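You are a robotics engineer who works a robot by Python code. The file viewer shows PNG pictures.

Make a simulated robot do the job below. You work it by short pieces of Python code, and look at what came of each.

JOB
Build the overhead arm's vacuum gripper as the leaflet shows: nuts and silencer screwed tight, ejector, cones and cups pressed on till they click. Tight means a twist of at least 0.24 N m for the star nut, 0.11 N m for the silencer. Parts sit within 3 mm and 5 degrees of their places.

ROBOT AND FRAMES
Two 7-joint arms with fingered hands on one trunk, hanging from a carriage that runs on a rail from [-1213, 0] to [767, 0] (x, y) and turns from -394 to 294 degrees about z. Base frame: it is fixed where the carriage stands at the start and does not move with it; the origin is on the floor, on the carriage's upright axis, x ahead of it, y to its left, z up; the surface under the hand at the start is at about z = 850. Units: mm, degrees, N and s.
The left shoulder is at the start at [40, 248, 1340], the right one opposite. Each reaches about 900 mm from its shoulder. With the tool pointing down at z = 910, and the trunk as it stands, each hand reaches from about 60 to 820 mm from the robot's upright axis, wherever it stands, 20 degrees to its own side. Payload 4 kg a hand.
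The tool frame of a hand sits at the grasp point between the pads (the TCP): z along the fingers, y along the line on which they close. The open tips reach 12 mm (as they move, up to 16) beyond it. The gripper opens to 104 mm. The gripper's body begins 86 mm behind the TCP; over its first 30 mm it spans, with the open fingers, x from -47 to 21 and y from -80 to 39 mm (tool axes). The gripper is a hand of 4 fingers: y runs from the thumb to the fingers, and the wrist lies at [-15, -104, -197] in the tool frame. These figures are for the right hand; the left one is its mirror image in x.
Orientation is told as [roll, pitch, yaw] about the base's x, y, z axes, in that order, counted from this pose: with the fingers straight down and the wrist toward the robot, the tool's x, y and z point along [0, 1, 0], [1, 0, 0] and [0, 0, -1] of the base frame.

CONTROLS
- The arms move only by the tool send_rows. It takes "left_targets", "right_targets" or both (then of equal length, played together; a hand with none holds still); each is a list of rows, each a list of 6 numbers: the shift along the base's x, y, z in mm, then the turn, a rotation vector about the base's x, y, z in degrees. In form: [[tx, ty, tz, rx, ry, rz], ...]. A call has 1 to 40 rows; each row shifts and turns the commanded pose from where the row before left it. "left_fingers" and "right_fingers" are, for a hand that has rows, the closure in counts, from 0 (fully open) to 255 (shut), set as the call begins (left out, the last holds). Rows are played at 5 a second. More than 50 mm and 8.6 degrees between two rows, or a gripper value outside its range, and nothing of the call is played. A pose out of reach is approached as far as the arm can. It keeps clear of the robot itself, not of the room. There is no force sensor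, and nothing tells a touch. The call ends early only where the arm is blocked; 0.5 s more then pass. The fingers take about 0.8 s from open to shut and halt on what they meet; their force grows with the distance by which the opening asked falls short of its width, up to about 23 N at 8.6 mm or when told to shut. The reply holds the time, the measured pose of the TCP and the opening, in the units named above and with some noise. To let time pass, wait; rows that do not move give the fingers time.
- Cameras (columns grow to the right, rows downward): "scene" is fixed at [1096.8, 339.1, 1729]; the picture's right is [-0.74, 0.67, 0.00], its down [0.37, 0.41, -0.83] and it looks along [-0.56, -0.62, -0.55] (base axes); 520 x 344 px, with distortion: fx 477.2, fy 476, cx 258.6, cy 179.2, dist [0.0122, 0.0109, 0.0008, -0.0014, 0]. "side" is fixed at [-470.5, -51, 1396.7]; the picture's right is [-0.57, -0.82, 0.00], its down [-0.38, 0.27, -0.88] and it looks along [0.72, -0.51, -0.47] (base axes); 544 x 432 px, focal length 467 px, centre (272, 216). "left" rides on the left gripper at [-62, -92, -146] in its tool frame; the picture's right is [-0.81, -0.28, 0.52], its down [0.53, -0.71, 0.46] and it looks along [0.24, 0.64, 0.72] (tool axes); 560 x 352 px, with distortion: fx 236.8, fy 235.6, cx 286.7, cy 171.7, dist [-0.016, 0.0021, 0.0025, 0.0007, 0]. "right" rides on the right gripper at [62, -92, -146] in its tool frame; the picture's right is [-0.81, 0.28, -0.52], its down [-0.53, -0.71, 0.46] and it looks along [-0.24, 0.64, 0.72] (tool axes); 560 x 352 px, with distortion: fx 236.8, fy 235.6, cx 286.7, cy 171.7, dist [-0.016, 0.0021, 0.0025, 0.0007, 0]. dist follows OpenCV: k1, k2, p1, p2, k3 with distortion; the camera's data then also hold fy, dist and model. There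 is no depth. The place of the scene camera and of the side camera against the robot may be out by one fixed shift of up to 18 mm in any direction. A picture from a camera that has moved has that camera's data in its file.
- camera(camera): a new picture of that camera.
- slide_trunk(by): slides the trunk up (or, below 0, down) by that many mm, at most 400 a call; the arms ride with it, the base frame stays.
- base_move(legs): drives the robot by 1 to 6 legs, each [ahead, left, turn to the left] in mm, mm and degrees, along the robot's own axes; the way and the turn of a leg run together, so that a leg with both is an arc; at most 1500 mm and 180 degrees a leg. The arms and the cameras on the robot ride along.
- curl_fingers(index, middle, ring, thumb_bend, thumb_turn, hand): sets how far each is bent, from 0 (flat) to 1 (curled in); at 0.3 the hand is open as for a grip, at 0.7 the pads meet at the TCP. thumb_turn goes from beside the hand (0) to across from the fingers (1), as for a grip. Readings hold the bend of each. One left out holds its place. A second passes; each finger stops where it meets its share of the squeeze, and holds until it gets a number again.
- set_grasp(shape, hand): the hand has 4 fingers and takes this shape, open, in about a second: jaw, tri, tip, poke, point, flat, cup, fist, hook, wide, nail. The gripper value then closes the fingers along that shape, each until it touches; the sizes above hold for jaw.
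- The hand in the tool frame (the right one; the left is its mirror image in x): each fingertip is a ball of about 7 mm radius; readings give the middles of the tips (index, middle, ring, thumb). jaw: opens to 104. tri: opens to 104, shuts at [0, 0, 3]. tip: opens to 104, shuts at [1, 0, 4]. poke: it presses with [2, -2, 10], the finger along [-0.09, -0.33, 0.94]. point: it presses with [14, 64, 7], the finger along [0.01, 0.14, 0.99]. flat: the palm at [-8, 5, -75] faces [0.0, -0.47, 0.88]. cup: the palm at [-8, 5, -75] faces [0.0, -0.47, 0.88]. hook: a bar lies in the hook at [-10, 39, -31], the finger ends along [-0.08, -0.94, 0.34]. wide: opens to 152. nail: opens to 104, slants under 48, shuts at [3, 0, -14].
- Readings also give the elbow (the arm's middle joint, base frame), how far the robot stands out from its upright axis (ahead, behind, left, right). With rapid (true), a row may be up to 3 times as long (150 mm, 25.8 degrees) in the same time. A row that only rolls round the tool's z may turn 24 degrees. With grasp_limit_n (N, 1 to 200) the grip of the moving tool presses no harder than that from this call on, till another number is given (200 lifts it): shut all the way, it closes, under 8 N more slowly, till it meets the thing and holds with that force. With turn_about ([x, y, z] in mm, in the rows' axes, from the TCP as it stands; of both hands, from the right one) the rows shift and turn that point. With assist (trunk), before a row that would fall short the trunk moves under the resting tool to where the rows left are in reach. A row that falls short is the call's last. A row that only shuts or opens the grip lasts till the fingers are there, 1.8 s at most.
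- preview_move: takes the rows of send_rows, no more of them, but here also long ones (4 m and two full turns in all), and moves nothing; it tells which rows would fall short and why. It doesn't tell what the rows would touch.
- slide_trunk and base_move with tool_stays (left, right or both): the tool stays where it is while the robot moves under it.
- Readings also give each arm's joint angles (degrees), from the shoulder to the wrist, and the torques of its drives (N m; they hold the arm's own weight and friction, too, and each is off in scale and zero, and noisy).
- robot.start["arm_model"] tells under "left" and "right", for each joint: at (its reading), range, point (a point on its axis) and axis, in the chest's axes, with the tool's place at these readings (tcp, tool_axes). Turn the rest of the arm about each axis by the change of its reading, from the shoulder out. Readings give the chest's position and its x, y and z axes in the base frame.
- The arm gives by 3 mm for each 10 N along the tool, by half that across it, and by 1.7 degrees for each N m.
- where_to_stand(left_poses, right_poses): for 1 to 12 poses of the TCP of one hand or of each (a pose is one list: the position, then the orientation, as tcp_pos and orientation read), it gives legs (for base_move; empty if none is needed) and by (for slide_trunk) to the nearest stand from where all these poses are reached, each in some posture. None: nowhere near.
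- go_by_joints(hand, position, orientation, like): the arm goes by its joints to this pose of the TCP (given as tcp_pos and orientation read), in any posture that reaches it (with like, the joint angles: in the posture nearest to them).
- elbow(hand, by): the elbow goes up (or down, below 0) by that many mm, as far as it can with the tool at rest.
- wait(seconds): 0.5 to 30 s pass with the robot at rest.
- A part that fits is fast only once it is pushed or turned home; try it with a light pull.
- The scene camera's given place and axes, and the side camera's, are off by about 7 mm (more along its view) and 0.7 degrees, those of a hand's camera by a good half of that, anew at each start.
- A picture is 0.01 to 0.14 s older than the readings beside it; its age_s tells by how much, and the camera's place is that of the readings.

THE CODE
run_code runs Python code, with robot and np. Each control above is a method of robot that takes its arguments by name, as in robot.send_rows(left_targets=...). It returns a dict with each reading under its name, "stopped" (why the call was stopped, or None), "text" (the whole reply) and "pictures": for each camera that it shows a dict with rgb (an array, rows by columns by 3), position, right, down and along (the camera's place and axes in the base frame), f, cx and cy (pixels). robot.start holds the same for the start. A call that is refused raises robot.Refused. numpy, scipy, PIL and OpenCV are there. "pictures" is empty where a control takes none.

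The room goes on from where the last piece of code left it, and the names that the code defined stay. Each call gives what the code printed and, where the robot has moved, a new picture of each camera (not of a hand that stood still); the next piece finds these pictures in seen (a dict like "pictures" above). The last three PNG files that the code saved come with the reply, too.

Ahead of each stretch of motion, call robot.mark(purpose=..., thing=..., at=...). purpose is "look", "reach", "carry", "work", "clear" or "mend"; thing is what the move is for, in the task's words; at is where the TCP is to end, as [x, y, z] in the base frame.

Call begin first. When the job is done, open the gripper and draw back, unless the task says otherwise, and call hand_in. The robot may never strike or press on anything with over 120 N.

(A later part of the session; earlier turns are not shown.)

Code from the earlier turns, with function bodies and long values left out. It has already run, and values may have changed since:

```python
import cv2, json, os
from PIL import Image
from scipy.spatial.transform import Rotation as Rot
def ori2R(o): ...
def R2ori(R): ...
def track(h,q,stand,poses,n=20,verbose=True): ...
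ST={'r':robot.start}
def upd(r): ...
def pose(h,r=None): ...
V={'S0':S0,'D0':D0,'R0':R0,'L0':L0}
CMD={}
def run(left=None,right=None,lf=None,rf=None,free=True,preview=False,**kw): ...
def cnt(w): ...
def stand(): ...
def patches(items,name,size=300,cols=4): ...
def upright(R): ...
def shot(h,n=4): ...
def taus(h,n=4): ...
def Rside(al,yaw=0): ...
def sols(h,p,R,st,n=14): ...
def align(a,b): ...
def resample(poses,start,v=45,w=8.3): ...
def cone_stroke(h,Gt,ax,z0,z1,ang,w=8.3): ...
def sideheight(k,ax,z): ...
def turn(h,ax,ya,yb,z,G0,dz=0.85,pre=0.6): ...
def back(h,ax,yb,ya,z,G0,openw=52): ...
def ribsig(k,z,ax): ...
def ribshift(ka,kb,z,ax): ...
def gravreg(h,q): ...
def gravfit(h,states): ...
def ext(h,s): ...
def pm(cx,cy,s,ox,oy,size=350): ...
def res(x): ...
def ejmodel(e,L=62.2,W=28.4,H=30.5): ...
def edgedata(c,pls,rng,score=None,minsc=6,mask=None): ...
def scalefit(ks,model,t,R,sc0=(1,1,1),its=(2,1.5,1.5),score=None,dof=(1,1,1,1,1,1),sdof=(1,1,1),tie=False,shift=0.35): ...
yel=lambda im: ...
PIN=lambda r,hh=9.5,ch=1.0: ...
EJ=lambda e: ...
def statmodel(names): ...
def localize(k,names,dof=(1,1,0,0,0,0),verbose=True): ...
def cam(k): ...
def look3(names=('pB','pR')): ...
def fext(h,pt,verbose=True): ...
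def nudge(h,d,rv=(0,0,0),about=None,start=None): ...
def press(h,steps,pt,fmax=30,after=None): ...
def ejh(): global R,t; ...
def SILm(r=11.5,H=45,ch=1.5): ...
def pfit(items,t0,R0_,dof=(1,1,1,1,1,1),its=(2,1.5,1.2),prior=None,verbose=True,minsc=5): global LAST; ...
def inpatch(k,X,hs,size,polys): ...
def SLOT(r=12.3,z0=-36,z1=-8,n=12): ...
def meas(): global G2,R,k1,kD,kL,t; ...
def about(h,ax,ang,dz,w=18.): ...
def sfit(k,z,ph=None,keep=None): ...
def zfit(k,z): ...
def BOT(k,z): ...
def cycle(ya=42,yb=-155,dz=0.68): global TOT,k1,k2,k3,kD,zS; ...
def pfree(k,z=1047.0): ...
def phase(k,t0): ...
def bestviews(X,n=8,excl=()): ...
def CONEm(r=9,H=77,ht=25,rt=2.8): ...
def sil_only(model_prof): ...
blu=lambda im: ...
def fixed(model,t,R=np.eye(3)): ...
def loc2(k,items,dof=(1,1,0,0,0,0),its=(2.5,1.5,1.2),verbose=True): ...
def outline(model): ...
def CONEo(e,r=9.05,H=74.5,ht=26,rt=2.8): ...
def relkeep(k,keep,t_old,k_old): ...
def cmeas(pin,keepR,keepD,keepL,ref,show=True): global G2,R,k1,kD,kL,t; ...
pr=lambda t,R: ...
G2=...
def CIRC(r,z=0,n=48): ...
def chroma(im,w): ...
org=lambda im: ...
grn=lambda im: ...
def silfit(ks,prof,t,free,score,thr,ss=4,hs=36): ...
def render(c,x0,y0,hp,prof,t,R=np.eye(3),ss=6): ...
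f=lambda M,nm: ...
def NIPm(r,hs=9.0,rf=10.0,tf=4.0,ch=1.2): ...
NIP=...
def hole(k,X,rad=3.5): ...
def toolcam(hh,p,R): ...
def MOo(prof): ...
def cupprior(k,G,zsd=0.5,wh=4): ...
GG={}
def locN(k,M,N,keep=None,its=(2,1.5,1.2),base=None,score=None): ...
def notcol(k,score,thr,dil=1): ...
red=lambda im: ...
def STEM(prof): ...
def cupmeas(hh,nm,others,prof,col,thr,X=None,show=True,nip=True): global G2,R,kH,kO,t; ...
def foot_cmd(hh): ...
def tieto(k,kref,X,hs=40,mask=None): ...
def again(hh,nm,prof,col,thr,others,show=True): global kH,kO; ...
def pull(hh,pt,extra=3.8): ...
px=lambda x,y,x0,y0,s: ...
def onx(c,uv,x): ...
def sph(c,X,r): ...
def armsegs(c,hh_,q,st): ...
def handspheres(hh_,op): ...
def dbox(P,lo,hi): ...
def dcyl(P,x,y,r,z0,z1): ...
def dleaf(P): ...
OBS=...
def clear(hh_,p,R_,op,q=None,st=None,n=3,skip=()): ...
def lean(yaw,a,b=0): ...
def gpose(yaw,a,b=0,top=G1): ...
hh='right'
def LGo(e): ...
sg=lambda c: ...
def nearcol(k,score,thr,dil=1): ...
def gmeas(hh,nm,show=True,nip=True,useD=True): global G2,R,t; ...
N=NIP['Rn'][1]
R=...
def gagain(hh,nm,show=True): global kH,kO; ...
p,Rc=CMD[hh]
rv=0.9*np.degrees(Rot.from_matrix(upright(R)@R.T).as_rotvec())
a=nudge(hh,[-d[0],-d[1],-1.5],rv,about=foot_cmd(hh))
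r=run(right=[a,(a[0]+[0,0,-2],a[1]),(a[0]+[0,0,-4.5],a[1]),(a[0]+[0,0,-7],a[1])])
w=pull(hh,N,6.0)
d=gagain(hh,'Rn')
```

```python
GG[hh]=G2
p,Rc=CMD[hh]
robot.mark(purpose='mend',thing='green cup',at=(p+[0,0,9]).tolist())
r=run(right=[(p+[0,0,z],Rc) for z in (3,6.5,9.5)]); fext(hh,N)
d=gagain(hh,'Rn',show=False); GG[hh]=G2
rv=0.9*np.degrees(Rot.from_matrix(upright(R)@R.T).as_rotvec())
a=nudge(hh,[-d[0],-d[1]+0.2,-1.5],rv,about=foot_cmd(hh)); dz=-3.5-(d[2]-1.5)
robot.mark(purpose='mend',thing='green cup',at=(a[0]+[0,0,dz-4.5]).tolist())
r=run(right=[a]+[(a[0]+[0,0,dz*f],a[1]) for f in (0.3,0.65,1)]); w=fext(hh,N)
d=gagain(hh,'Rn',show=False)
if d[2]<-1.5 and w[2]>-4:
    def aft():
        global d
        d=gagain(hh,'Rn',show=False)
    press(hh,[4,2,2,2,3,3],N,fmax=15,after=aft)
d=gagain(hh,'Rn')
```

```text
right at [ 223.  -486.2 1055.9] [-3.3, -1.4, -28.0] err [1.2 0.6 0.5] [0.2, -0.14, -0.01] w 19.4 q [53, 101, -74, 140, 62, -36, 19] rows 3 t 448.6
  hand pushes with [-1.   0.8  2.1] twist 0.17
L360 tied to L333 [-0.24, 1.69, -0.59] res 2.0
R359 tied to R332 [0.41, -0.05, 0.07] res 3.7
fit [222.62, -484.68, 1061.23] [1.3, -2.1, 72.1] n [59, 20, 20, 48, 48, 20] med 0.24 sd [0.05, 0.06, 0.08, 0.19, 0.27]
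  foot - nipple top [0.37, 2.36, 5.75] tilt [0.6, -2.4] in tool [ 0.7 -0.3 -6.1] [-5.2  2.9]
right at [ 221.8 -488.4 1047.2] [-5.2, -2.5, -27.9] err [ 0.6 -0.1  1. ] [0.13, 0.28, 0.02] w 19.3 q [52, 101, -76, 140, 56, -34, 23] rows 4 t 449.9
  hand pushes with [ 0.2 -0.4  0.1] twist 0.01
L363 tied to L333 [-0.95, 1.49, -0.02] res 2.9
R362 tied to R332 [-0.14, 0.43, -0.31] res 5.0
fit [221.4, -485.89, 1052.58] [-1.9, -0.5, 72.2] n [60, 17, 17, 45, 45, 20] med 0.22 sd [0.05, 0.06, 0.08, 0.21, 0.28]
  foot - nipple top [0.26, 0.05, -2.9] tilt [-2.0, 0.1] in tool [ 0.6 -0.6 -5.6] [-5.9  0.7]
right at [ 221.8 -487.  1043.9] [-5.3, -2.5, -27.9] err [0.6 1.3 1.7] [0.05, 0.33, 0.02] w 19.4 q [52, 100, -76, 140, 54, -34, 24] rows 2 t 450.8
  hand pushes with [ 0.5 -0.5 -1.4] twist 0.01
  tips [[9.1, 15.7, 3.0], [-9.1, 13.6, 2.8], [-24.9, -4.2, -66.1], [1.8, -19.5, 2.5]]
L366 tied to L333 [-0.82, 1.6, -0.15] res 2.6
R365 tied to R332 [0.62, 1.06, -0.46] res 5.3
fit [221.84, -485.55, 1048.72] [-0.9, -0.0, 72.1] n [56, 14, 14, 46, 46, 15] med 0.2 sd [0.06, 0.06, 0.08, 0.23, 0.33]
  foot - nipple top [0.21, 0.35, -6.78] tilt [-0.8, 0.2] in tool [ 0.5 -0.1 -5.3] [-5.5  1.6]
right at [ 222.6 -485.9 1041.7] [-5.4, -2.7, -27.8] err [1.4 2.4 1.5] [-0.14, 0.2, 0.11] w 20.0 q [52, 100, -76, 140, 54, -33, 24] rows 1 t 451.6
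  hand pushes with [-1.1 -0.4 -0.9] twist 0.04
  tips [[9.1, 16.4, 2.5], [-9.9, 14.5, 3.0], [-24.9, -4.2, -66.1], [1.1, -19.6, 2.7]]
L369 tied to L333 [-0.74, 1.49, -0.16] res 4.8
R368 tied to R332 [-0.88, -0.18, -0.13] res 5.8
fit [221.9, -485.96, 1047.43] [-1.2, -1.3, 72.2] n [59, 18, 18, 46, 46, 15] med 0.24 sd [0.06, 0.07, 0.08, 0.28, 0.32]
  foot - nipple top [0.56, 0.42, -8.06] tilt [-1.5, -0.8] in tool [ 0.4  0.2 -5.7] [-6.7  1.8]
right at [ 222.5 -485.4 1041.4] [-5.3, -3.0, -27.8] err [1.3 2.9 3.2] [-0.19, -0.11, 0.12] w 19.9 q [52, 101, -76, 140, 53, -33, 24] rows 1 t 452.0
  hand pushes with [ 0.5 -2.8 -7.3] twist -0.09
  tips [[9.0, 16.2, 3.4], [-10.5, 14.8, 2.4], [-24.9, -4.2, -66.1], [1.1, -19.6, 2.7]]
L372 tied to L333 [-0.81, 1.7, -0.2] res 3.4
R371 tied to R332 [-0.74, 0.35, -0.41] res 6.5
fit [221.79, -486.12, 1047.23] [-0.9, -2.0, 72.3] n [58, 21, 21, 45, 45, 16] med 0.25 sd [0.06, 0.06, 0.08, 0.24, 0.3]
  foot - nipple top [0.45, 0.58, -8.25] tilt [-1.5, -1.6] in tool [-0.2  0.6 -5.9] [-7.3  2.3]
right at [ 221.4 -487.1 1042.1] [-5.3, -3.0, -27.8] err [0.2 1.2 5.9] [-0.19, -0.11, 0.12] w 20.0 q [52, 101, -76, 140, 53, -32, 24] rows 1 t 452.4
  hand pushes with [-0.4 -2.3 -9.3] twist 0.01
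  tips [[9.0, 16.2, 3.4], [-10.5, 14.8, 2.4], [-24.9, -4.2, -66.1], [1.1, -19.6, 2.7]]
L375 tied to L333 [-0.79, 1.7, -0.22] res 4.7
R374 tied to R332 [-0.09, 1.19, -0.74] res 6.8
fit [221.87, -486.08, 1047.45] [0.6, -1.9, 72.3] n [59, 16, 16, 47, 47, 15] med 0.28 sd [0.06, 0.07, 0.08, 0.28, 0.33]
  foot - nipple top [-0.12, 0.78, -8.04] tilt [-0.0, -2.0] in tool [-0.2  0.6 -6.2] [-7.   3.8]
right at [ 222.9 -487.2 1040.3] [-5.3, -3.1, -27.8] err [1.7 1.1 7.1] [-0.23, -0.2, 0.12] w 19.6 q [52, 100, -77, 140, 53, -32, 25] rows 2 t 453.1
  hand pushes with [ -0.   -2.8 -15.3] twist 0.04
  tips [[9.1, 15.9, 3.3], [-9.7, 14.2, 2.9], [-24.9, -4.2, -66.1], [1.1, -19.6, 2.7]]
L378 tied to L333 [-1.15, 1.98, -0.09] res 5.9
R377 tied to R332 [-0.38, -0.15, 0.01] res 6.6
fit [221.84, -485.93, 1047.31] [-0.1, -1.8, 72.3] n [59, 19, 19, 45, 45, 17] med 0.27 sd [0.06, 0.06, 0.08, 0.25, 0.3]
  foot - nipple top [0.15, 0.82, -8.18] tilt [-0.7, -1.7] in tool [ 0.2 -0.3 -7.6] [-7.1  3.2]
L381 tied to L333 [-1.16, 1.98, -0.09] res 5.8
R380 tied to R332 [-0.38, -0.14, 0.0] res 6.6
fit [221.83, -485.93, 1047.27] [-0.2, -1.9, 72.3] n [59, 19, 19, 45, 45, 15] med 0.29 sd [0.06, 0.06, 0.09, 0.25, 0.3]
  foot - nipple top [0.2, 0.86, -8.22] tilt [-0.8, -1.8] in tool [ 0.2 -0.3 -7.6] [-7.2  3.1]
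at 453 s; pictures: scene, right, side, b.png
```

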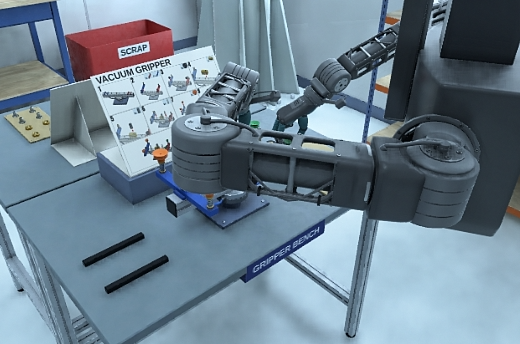

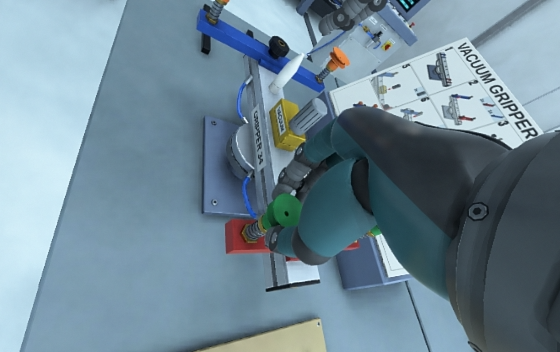

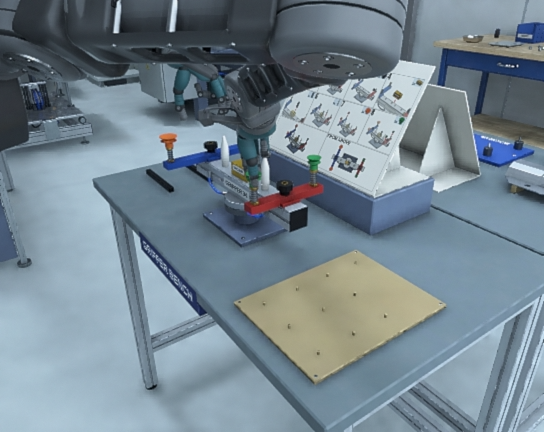

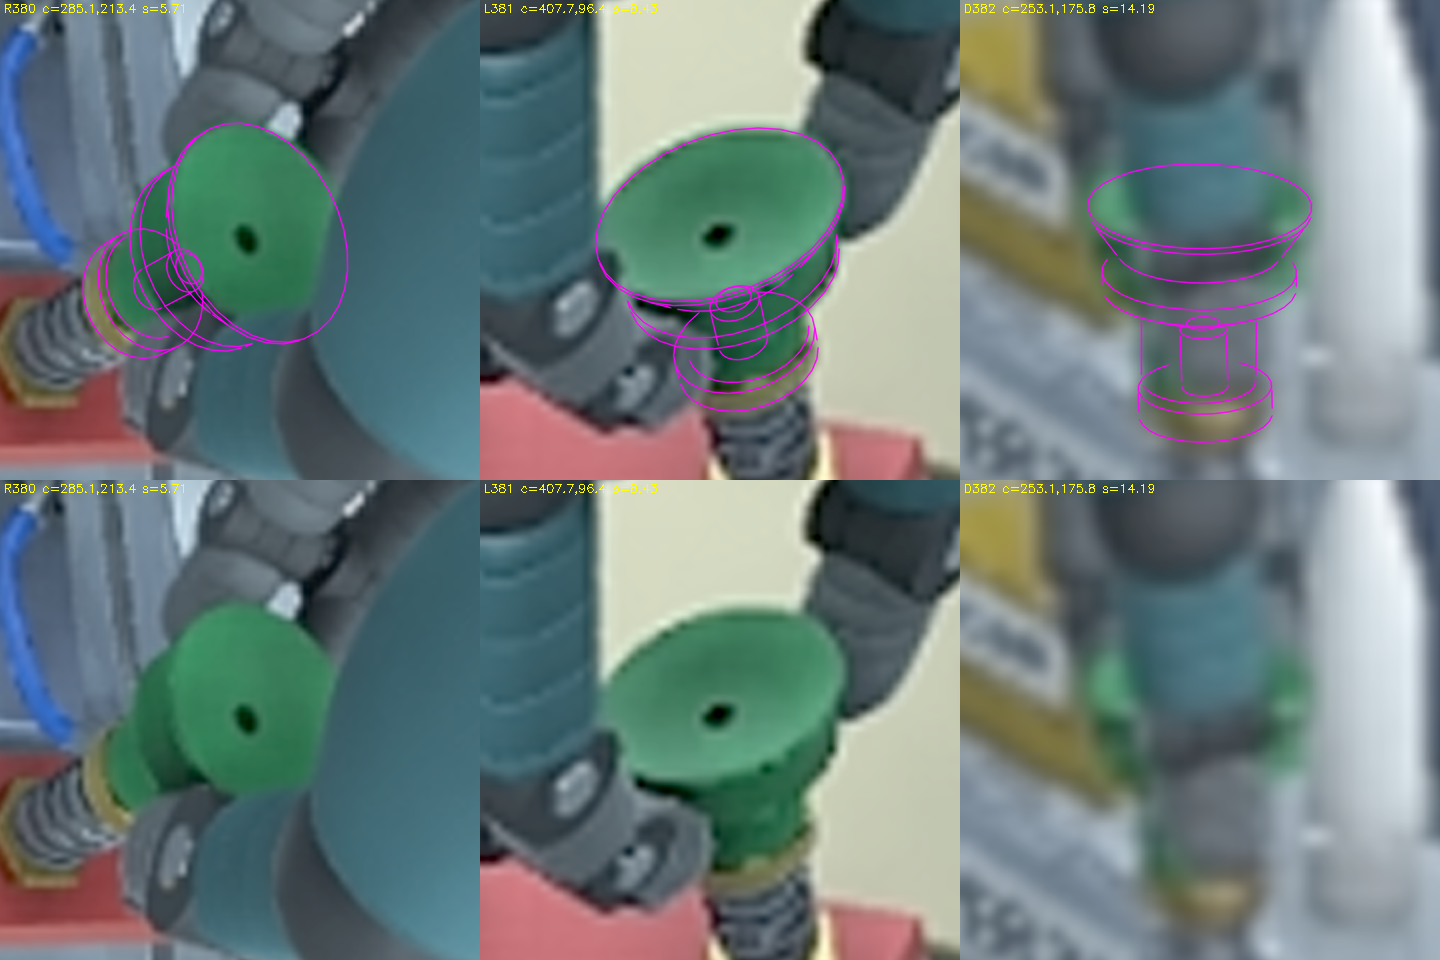

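```python
robot.mark(purpose='work',thing='green cup',at=(pose(hh)[0]).tolist())
GG[hh]=G2; p,Rc=CMD[hh]; print(p)
r=run(right=[(p+[0,0,z],Rc) for z in (3.5,6.5)]); w=fext(hh,N); d=gagain(hh,'Rn',show=False); GG[hh]=G2
for i in range(4):
    r=run(right=[nudge(hh,[0,0,1.2])]); w=fext(hh,N); d=gagain(hh,'Rn',show=False); GG[hh]=G2
    if d[2]>-7.2 or w[2]>6: break
d=gagain(hh,'Rn')
```

```text
[ 221.2 -488.3 1033.2]
right at [ 222.5 -488.3 1041.1] [-5.3, -2.8, -27.9] err [ 1.3 -0.   1.4] [-0.09, 0.07, 0.02] w 19.7 q [52, 100, -76, 140, 54, -33, 24] rows 2 t 453.8
  hand pushes with [ 0.2 -0.5 -2.8] twist 0.05
L384 tied to L333 [-1.16, 1.98, -0.08] res 4.0
R383 tied to R332 [-0.68, 1.0, -0.78] res 5.8
fit [221.92, -485.87, 1047.57] [-0.3, -1.3, 72.1] n [58, 16, 16, 43, 43, 16] med 0.24 sd [0.06, 0.07, 0.08, 0.25, 0.3]
  foot - nipple top [0.24, 0.62, -7.93] tilt [-0.7, -1.1] in tool [ 0.4  0.3 -6. ] [-6.6  2.6]
right at [ 222.4 -488.2 1041.3] [-5.3, -2.8, -27.9] err [1.2 0.1 0.4] [-0.09, 0.07, 0.02] w 19.7 q [52, 101, -76, 140, 54, -33, 24] rows 1 t 454.1
  hand pushes with [-2.6  1.6  2.4] twist 0.14
L387 tied to L333 [-1.13, 2.01, -0.12] res 4.9
R386 tied to R332 [-0.75, 0.87, -0.73] res 5.5
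fit [221.96, -486.01, 1047.57] [-0.1, -1.5, 72.1] n [61, 19, 19, 44, 44, 15] med 0.22 sd [0.06, 0.07, 0.08, 0.25, 0.29]
  foot - nipple top [0.2, 0.6, -7.92] tilt [-0.5, -1.4] in tool [ 0.4  0.5 -5.7] [-6.7  2.9]
right at [ 221.2 -487.5 1042.7] [-5.3, -2.8, -27.9] err [-0.   0.8  0.6] [-0.09, 0.07, 0.02] w 19.1 q [52, 101, -76, 140, 54, -33, 24] rows 1 t 454.6
  hand pushes with [-1.2  0.6  3.4] twist 0.04
L390 tied to L333 [-0.62, 1.4, -0.21] res 5.3
R389 tied to R332 [0.15, 1.38, -0.78] res 6.0
fit [221.82, -486.05, 1047.43] [0.7, -2.0, 72.1] n [64, 18, 18, 43, 43, 16] med 0.24 sd [0.06, 0.07, 0.08, 0.25, 0.29]
  foot - nipple top [-0.2, 0.87, -8.05] tilt [0.0, -2.1] in tool [ 0.4  0.6 -5.1] [-7.1  3.8]
right at [ 221.3 -487.5 1042.8] [-5.3, -2.8, -27.9] err [ 0.1  0.8 -0.5] [-0.09, 0.07, 0.02] w 19.1 q [52, 101, -76, 140, 54, -33, 24] rows 1 t 454.9
  hand pushes with [-2.6  2.3  6.1] twist 0.14
L393 tied to L333 [-0.59, 1.54, -0.29] res 4.8
R392 tied to R332 [0.08, 1.41, -0.82] res 6.2
fit [221.74, -486.01, 1047.32] [-0.1, -1.8, 72.2] n [61, 19, 19, 44, 44, 16] med 0.28 sd [0.06, 0.07, 0.09, 0.24, 0.29]
  foot - nipple top [0.04, 0.74, -8.17] tilt [-0.7, -1.7] in tool [ 0.4  0.6 -5. ] [-7.  3.]
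L396 tied to L333 [-0.59, 1.54, -0.29] res 4.9
R395 tied to R332 [0.08, 1.41, -0.82] res 6.2
fit [221.74, -486.01, 1047.31] [-0.1, -1.8, 72.2] n [60, 19, 19, 44, 44, 15] med 0.26 sd [0.06, 0.07, 0.09, 0.24, 0.29]
  foot - nipple top [0.03, 0.73, -8.17] tilt [-0.6, -1.7] in tool [ 0.4  0.6 -5. ] [-7.  3.]
at 455 s; pictures: scene, side, b.png
```

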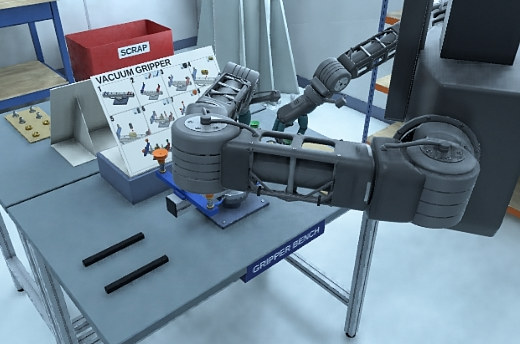

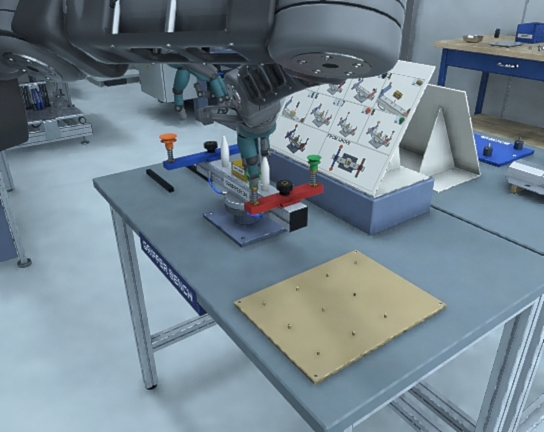

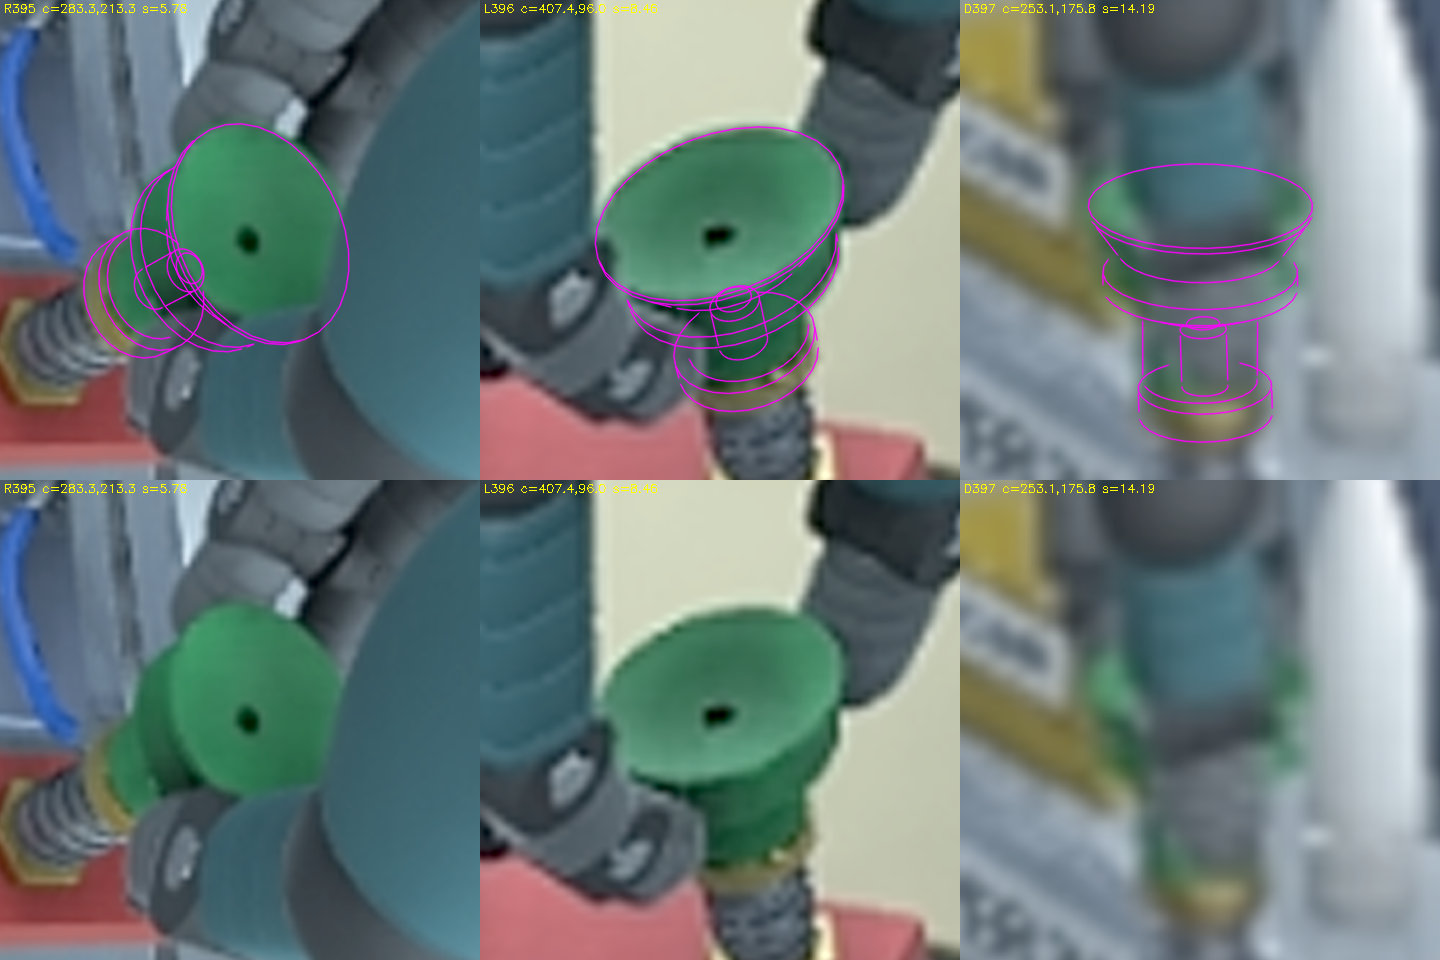

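```python
print(CMD)
print(N)
print(fext(hh,N))
d=gagain(hh,'Rn'); print(d)
```

```text
{'left': [array([ 407.7, -480.7, 1120.1]), array([[ 0.8, -0.5,  0. ],
       [-0.5, -0.8,  0. ],
       [ 0. , -0. , -1. ]])], 'right': [array([ 221.2, -488.3, 1043.3]), array([[ 0.5,  0.9,  0. ],
       [ 0.9, -0.5, -0.1],
       [-0.1,  0. , -1. ]])]}
[ 222.  -486.  1030.2]
  hand pushes with [-2.6  2.3  6.1] twist 0.14
[-2.6  2.3  6.1  0.  -0.   0.1]
L399 tied to L333 [-0.59, 1.54, -0.29] res 4.9
R398 tied to R332 [0.08, 1.42, -0.82] res 6.2
fit [221.77, -486.0, 1047.34] [-0.1, -1.8, 72.2] n [60, 19, 19, 43, 43, 18] med 0.27 sd [0.07, 0.07, 0.09, 0.25, 0.29]
  foot - nipple top [0.06, 0.74, -8.15] tilt [-0.7, -1.7] in tool [ 0.4  0.6 -5. ] [-7.  3.]
[ 0.1  0.7 -8.2]
at 455 s; pictures: b.png
```

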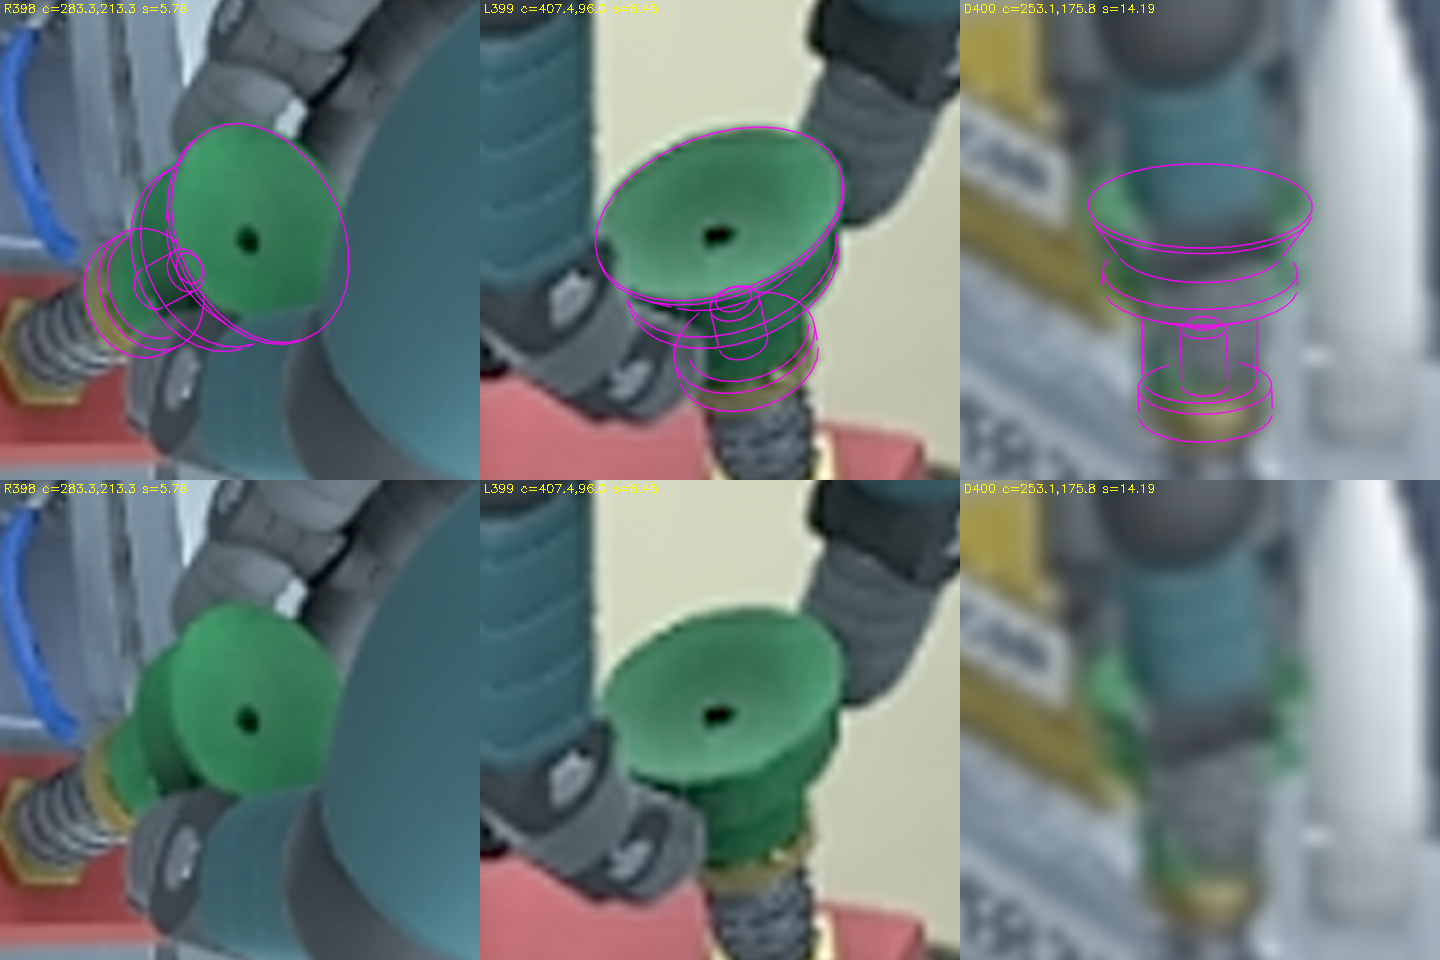

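```python
robot.mark(purpose="work", thing="green cup", at=[221.2,-488.3,1044.3])
run(right=[nudge(hh,[0,0,1.0])]); fext(hh,N); print(ST['r']['right_fingertips']); d=gagain(hh,'Rn')
```

```text
right at [ 221.1 -487.2 1043. ] [-5.3, -2.8, -27.9] err [-0.1  1.1 -1.3] [-0.09, 0.07, 0.02] w 18.6 q [52, 101, -76, 140, 54, -33, 24] rows 1 t 455.6
  hand pushes with [-1.5  1.2  8.5] twist 0.12
[[8.6, 16.5, 3.5], [-10.3, 14.2, 3.7], [-24.8, -4.5, -64.9], [1.1, -19.6, 2.7]]
L402 tied to L333 [0.31, 1.28, -0.78] res 5.8
R401 tied to R332 [0.21, 1.36, -0.75] res 6.0
fit [221.92, -486.11, 1047.52] [-1.3, -0.9, 72.2] n [62, 21, 21, 45, 45, 17] med 0.22 sd [0.06, 0.06, 0.08, 0.26, 0.32]
  foot - nipple top [0.58, 0.08, -7.97] tilt [-1.5, -0.4] in tool [ 0.2  0.9 -4.8] [-6.3  1.7]
at 456 s; pictures: scene, side, b.png
```

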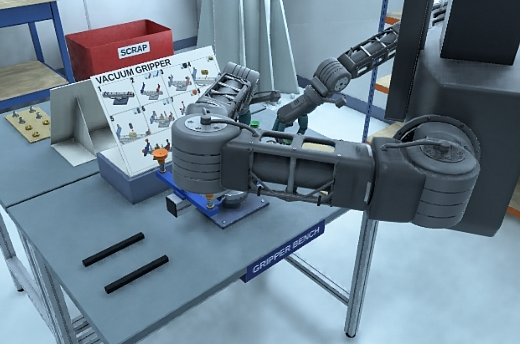

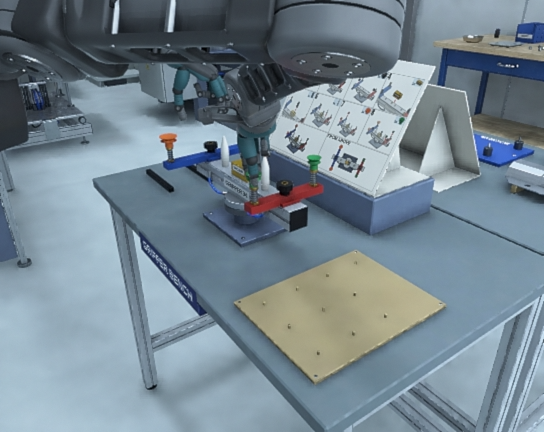

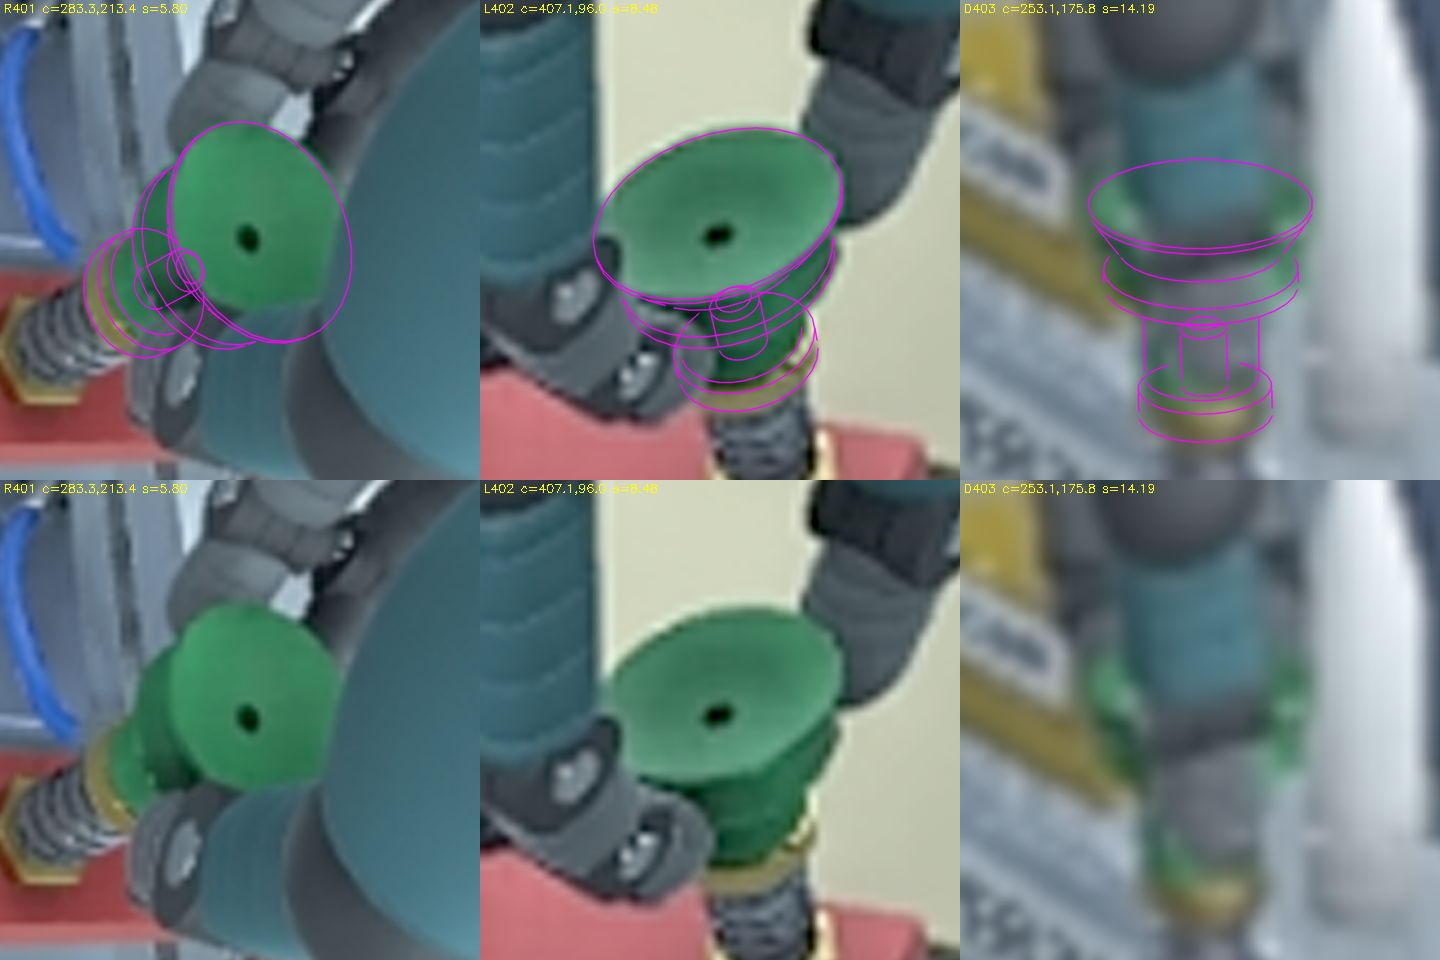

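```python
print(list(OBS.keys()))
p,R=CMD[hh]
p0=p+[0,0,-2.6]
for op in (40,47,52,58):
    print(op, clear(hh,p0,R,op,n=5))
print(ST['r']['text'][:1500])
```

```text
['plinth', 'leaflet', 'beam', 'base', 'column', 'ej', 'sil', 'cB', 'cR', 'red', 'blue', 'nutR', 'nutB', 'Rf', 'Rn', 'Of', 'On']
40 [(10, 'Rn', 'th'), (37, 'nutR', 'tip'), (47, 'red', 'th'), (52, 'cR', 'dip'), (70, 'beam', 'tip')]
47 [(13, 'Rn', 'th'), (37, 'nutR', 'tip'), (47, 'red', 'th'), (49, 'cR', 'dip'), (69, 'beam', 'tip')]
52 [(16, 'Rn', 'th'), (37, 'nutR', 'tip'), (46, 'cR', 'dip'), (48, 'red', 'th'), (69, 'beam', 'tip')]
58 [(18, 'Rn', 'th'), (37, 'nutR', 'tip'), (44, 'cR', 'dip'), (49, 'red', 'th'), (69, 'beam', 'tip')]
t: 455.6
left_tcp_pos: [406.4, -479.1, 1121.0]
left_orientation: [0.3, 0.2, -122.2]
left_grip_width: 60.3
left_shape: tri
left_bend: [0.47, 0.47, 0.95, 0.47, 1.0]
left_fingertips: [[-8.9, 36.8, 4.8], [8.2, 37.9, 4.5], [24.9, -6.7, -55.8], [0.6, -37.4, 2.7]]
left_joint angles: [92.7, 12.9, -96.1, 96.6, 76.1, -50.5, 26.9]
left_joint torques: [17.63, 0.57, 10.05, -0.55, -0.02, 0.37, -0.04]
left_elbow: [732.7, -162.0, 1353.0]
right_tcp_pos: [221.1, -487.2, 1043.0]
right_orientation: [-5.3, -2.8, -27.9]
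right_grip_width: 18.6
right_shape: tri
right_bend: [0.63, 0.64, 1.0, 0.61, 1.0]
right_fingertips: [[8.6, 16.5, 3.5], [-10.3, 14.2, 3.7], [-24.8, -4.5, -64.9], [1.1, -19.6, 2.7]]
right_joint angles: [51.6, 100.7, -76.1, 140.0, 53.8, -32.8, 24.2]
right_joint torques: [5.07, 8.85, 8.39, 2.68, -0.06, 1.35, -0.02]
right_elbow: [-184.8, -311.4, 1365.9]
right joints allow a turn about the tool's z of: [10.0, -210.0]
trunk travel left (down, up): [-461.0, 302.0]
robot x, y, heading: [299.7, 3.1, -59.3]
stands out: [522.0, 94.0, 350.0, 644.0]
chest position: [299.7, 1.2, 1340.2]
chest axes: [[0.5108, -0.8597, -0.0002], [0.8597, 0.5108, 0.0002], [0.0, -0.0003, 1.0]]
at 456 s; pictures: none, as the robot has not moved
```

```python
qR=np.array(ST['r']['right_joint angles']); qL=np.array(ST['r']['left_joint angles'])
p,R=CMD[hh]; p0=p+[0,0,-2.6]
o=R2ori(R); print(o)
for tgt,yaw in (([120,-500,1140],-28),([100,-500,1140],-40),([130,-520,1140],-28),([60,-500,1130],-45)):
    print('--')
    q=track('right',qR,stand(),[(p0+[0,0,20],R),([215,-494,1085],[o[0],o[1],o[2]]),(tgt,[0,0,yaw])])
    print(clear(hh,np.array(tgt,float),ori2R([0,0,yaw]),52,q))
print('left')
for tgt,yaw in (([500,-400,1180],-100),([540,-380,1180],-90),([480,-420,1200],-110)):
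    q=track('left',qL,stand(),[(tgt,[0,0,yaw])])
print({k:v for k,v in NIP.items()})
```

```text
[ -5.2  -2.8 -27.9]
--
[ 221.2 -488.3 1061.7] [ -5.  -3. -28.] err 0.0 [ 27. 106. -50. 141.  57. -29.  28.] elbow [-173.4 -313.9 1406.8]
[215, -494, 1085] [ -5.  -3. -28.] err 0.0 [ 30. 109. -50. 141.  66. -28.  21.] elbow [-176.2 -301.3 1421.2]
[120, -500, 1140] [  0.   0. -28.] err 0.0 [ 68. 120. -75. 135. 108. -44. -22.] elbow [-211.  -205.2 1398.1]
[(115, 'Rn', 'tip'), (136, 'nutR', 'tip'), (142, 'Rf', 'tip')]
--
[ 221.2 -488.3 1061.7] [ -5.  -3. -28.] err 0.0 [ 27. 106. -50. 141.  57. -29.  28.] elbow [-173.4 -313.9 1406.8]
[215, -494, 1085] [ -5.  -3. -28.] err 0.0 [ 30. 109. -50. 141.  66. -28.  21.] elbow [-176.2 -301.3 1421.2]
[100, -500, 1140] [  0.   0. -40.] err 0.0 [ 67. 125. -75. 138. 100. -41.  -8.] elbow [-210.9 -179.6 1411.2]
[(128, 'Rn', 'tip'), (144, 'nutR', 'tip'), (152, 'Rf', 'tip')]
--
[ 221.2 -488.3 1061.7] [ -5.  -3. -28.] err 0.0 [ 27. 106. -50. 141.  57. -29.  28.] elbow [-173.4 -313.9 1406.8]
[215, -494, 1085] [ -5.  -3. -28.] err 0.0 [ 30. 109. -50. 141.  66. -28.  21.] elbow [-176.2 -301.3 1421.2]
[130, -520, 1140] [  0.   0. -28.] err 0.0 [ 65. 116. -71. 132. 107. -44. -20.] elbow [-206.4 -230.3 1398.7]
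[(115, 'Rn', 'tip'), (125, 'Rf', 'tip'), (129, 'nutR', 'tip')]
--
[ 221.2 -488.3 1061.7] [ -5.  -3. -28.] err 0.0 [ 27. 106. -50. 141.  57. -29.  28.] elbow [-173.4 -313.9 1406.8]
[215, -494, 1085] [ -5.  -3. -28.] err 0.0 [ 30. 109. -50. 141.  66. -28.  21.] elbow [-176.2 -301.3 1421.2]
[60, -500, 1130] [  0.   0. -45.] err 0.0 [ 69. 130. -81. 137. 101. -39. -11.] elbow [-211.3 -149.3 1410.6]
[(151, 'Rn', 'tip'), (159, 'nutR', 'tip'), (168, 'beam', 'tip')]
left
[500, -400, 1180] [   0.    0. -100.] err 0.0 [ 84.  31. -78. 120.  63. -75.  48.] elbow [ 805.8  -85.  1315.1]
[540, -380, 1180] [  0.   0. -90.] err 0.0 [ 84.  38. -78. 124.  60. -78.  56.] elbow [ 823.8  -54.5 1319. ]
[480, -420, 1200] [   0.    0. -110.] err 0.0 [ 85.  27. -76. 113.  69. -72.  36.] elbow [ 792.7 -104.4 1321.1]
{'Bn': (<function revmodel.<locals>.model at 0x7f52729e91c0>, array([ 531.8, -450.2, 1030. ])), 'Bf': (<function revmodel.<locals>.model at 0x7f52729e91c0>, array([ 533.6, -669. , 1030.2])), 'Rn': (<function revmodel.<locals>.model at 0x7f52729ea660>, array([ 222. , -486. , 1030.2])), 'Rf': (<function revmodel.<locals>.model at 0x7f52729ea660>, array([ 222. , -635.3, 1030.2]))}
at 456 s; pictures: none, as the robot has not moved
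```

```python
robot.mark(purpose="clear", thing="green cup", at=[221,-488,1212])
q_=nudge(hh,[0,0,-2.0])
run(right=[q_,q_,q_],rf=cnt(52))
print(ST['r']['right_fingertips'], ST['r']['right_grip_width'])
assert ST['r']['right_grip_width']>44
r=upd(robot.slide_trunk(by=170)); print(r['text'][:1400])
```

```text
right at [ 222.3 -486.7 1044.5] [-5.3, -2.9, -27.8] err [1.1 1.6 2.2] [-0.14, -0.02, 0.12] w 50.4 q [52, 101, -76, 140, 54, -33, 24] rows 3 t 456.7
[[8.7, 33.7, 3.9], [-9.1, 33.2, 4.2], [-24.4, -5.8, -58.1], [0.4, -34.2, 2.5]] 50.4
t: 459.4
left_tcp_pos: [407.8, -479.4, 1289.3]
left_orientation: [0.3, 0.2, -122.2]
left_grip_width: 60.3
left_shape: tri
left_bend: [0.47, 0.47, 0.95, 0.47, 1.0]
left_fingertips: [[-8.9, 36.8, 4.8], [8.2, 37.9, 4.5], [24.9, -6.7, -55.8], [0.6, -37.4, 2.7]]
left_joint angles: [92.8, 12.9, -96.0, 96.5, 76.2, -50.6, 26.7]
left_joint torques: [18.15, 1.43, 10.3, -0.39, 0.04, 0.28, -0.11]
left_elbow: [734.7, -161.7, 1522.0]
right_tcp_pos: [221.8, -488.5, 1212.0]
right_orientation: [-5.3, -2.9, -27.8]
right_grip_width: 52.1
right_shape: tri
right_bend: [0.5, 0.5, 0.95, 0.5, 1.0]
right_fingertips: [[8.7, 33.7, 3.9], [-9.1, 33.2, 4.2], [-25.4, -7.1, -54.4], [0.4, -34.2, 2.5]]
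right_joint angles: [51.1, 100.8, -75.4, 140.0, 54.0, -32.7, 24.1]
right_joint torques: [3.79, 8.73, 6.47, 2.48, 0.12, 0.62, -0.07]
right_elbow: [-185.4, -308.9, 1536.9]
trunk travel left (down, up): [-631.0, 132.0]
robot x, y, heading: [299.7, 3.1, -59.3]
stands out: [523.0, 94.0, 350.0, 644.0]
chest position: [298.5, 0.2, 1508.1]
chest axes: [[0.5108, -0.8597, 0.0], [0.8597, 0.5108, 0.0], [0.0, 0.0, 1.0]]
at 459 s; pictures: scene, right, left, side
```

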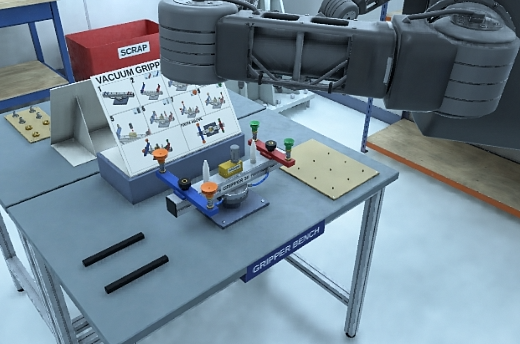

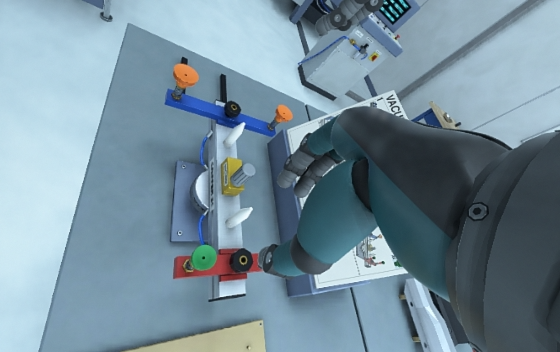

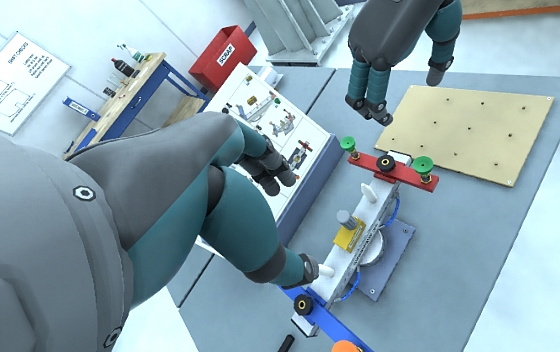

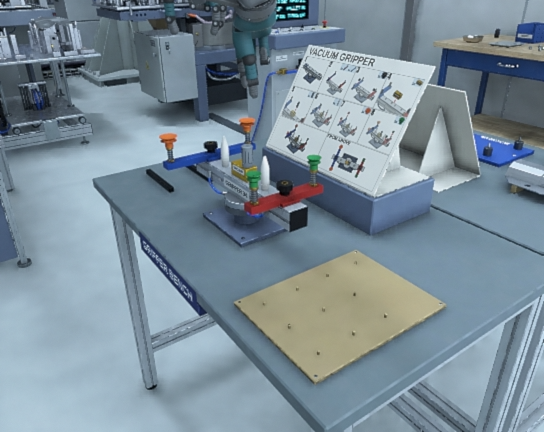

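```python
for h in ('left','right'):
    t,R_=pose(h); CMD[h]=[np.array(t),R_]
kD=shot('side',8); kS=shot('scene',8); kL=shot('left',6); kR=shot('right',6)
items=[]
for k in (kD,kS,kL,kR):
    for nm in ('Rn','Rf','Bn','Bf'):
        items.append((k,NIP[nm][1]+[0,0,-5],40,[]))
patches(items,'a.png',320,4)
C=np.array([377,-560,1000.])
patches([(k,C,230,[]) for k in (kD,kS,kL,kR)],'b.png',720,2)
im=V[kD]['rgb'][40:205,265:440]; Image.fromarray(cv2.resize(im,None,fx=6,fy=6,interpolation=cv2.INTER_CUBIC)).save('c.png')
```

```text
at 459 s; pictures: a.png, b.png, c.png
```

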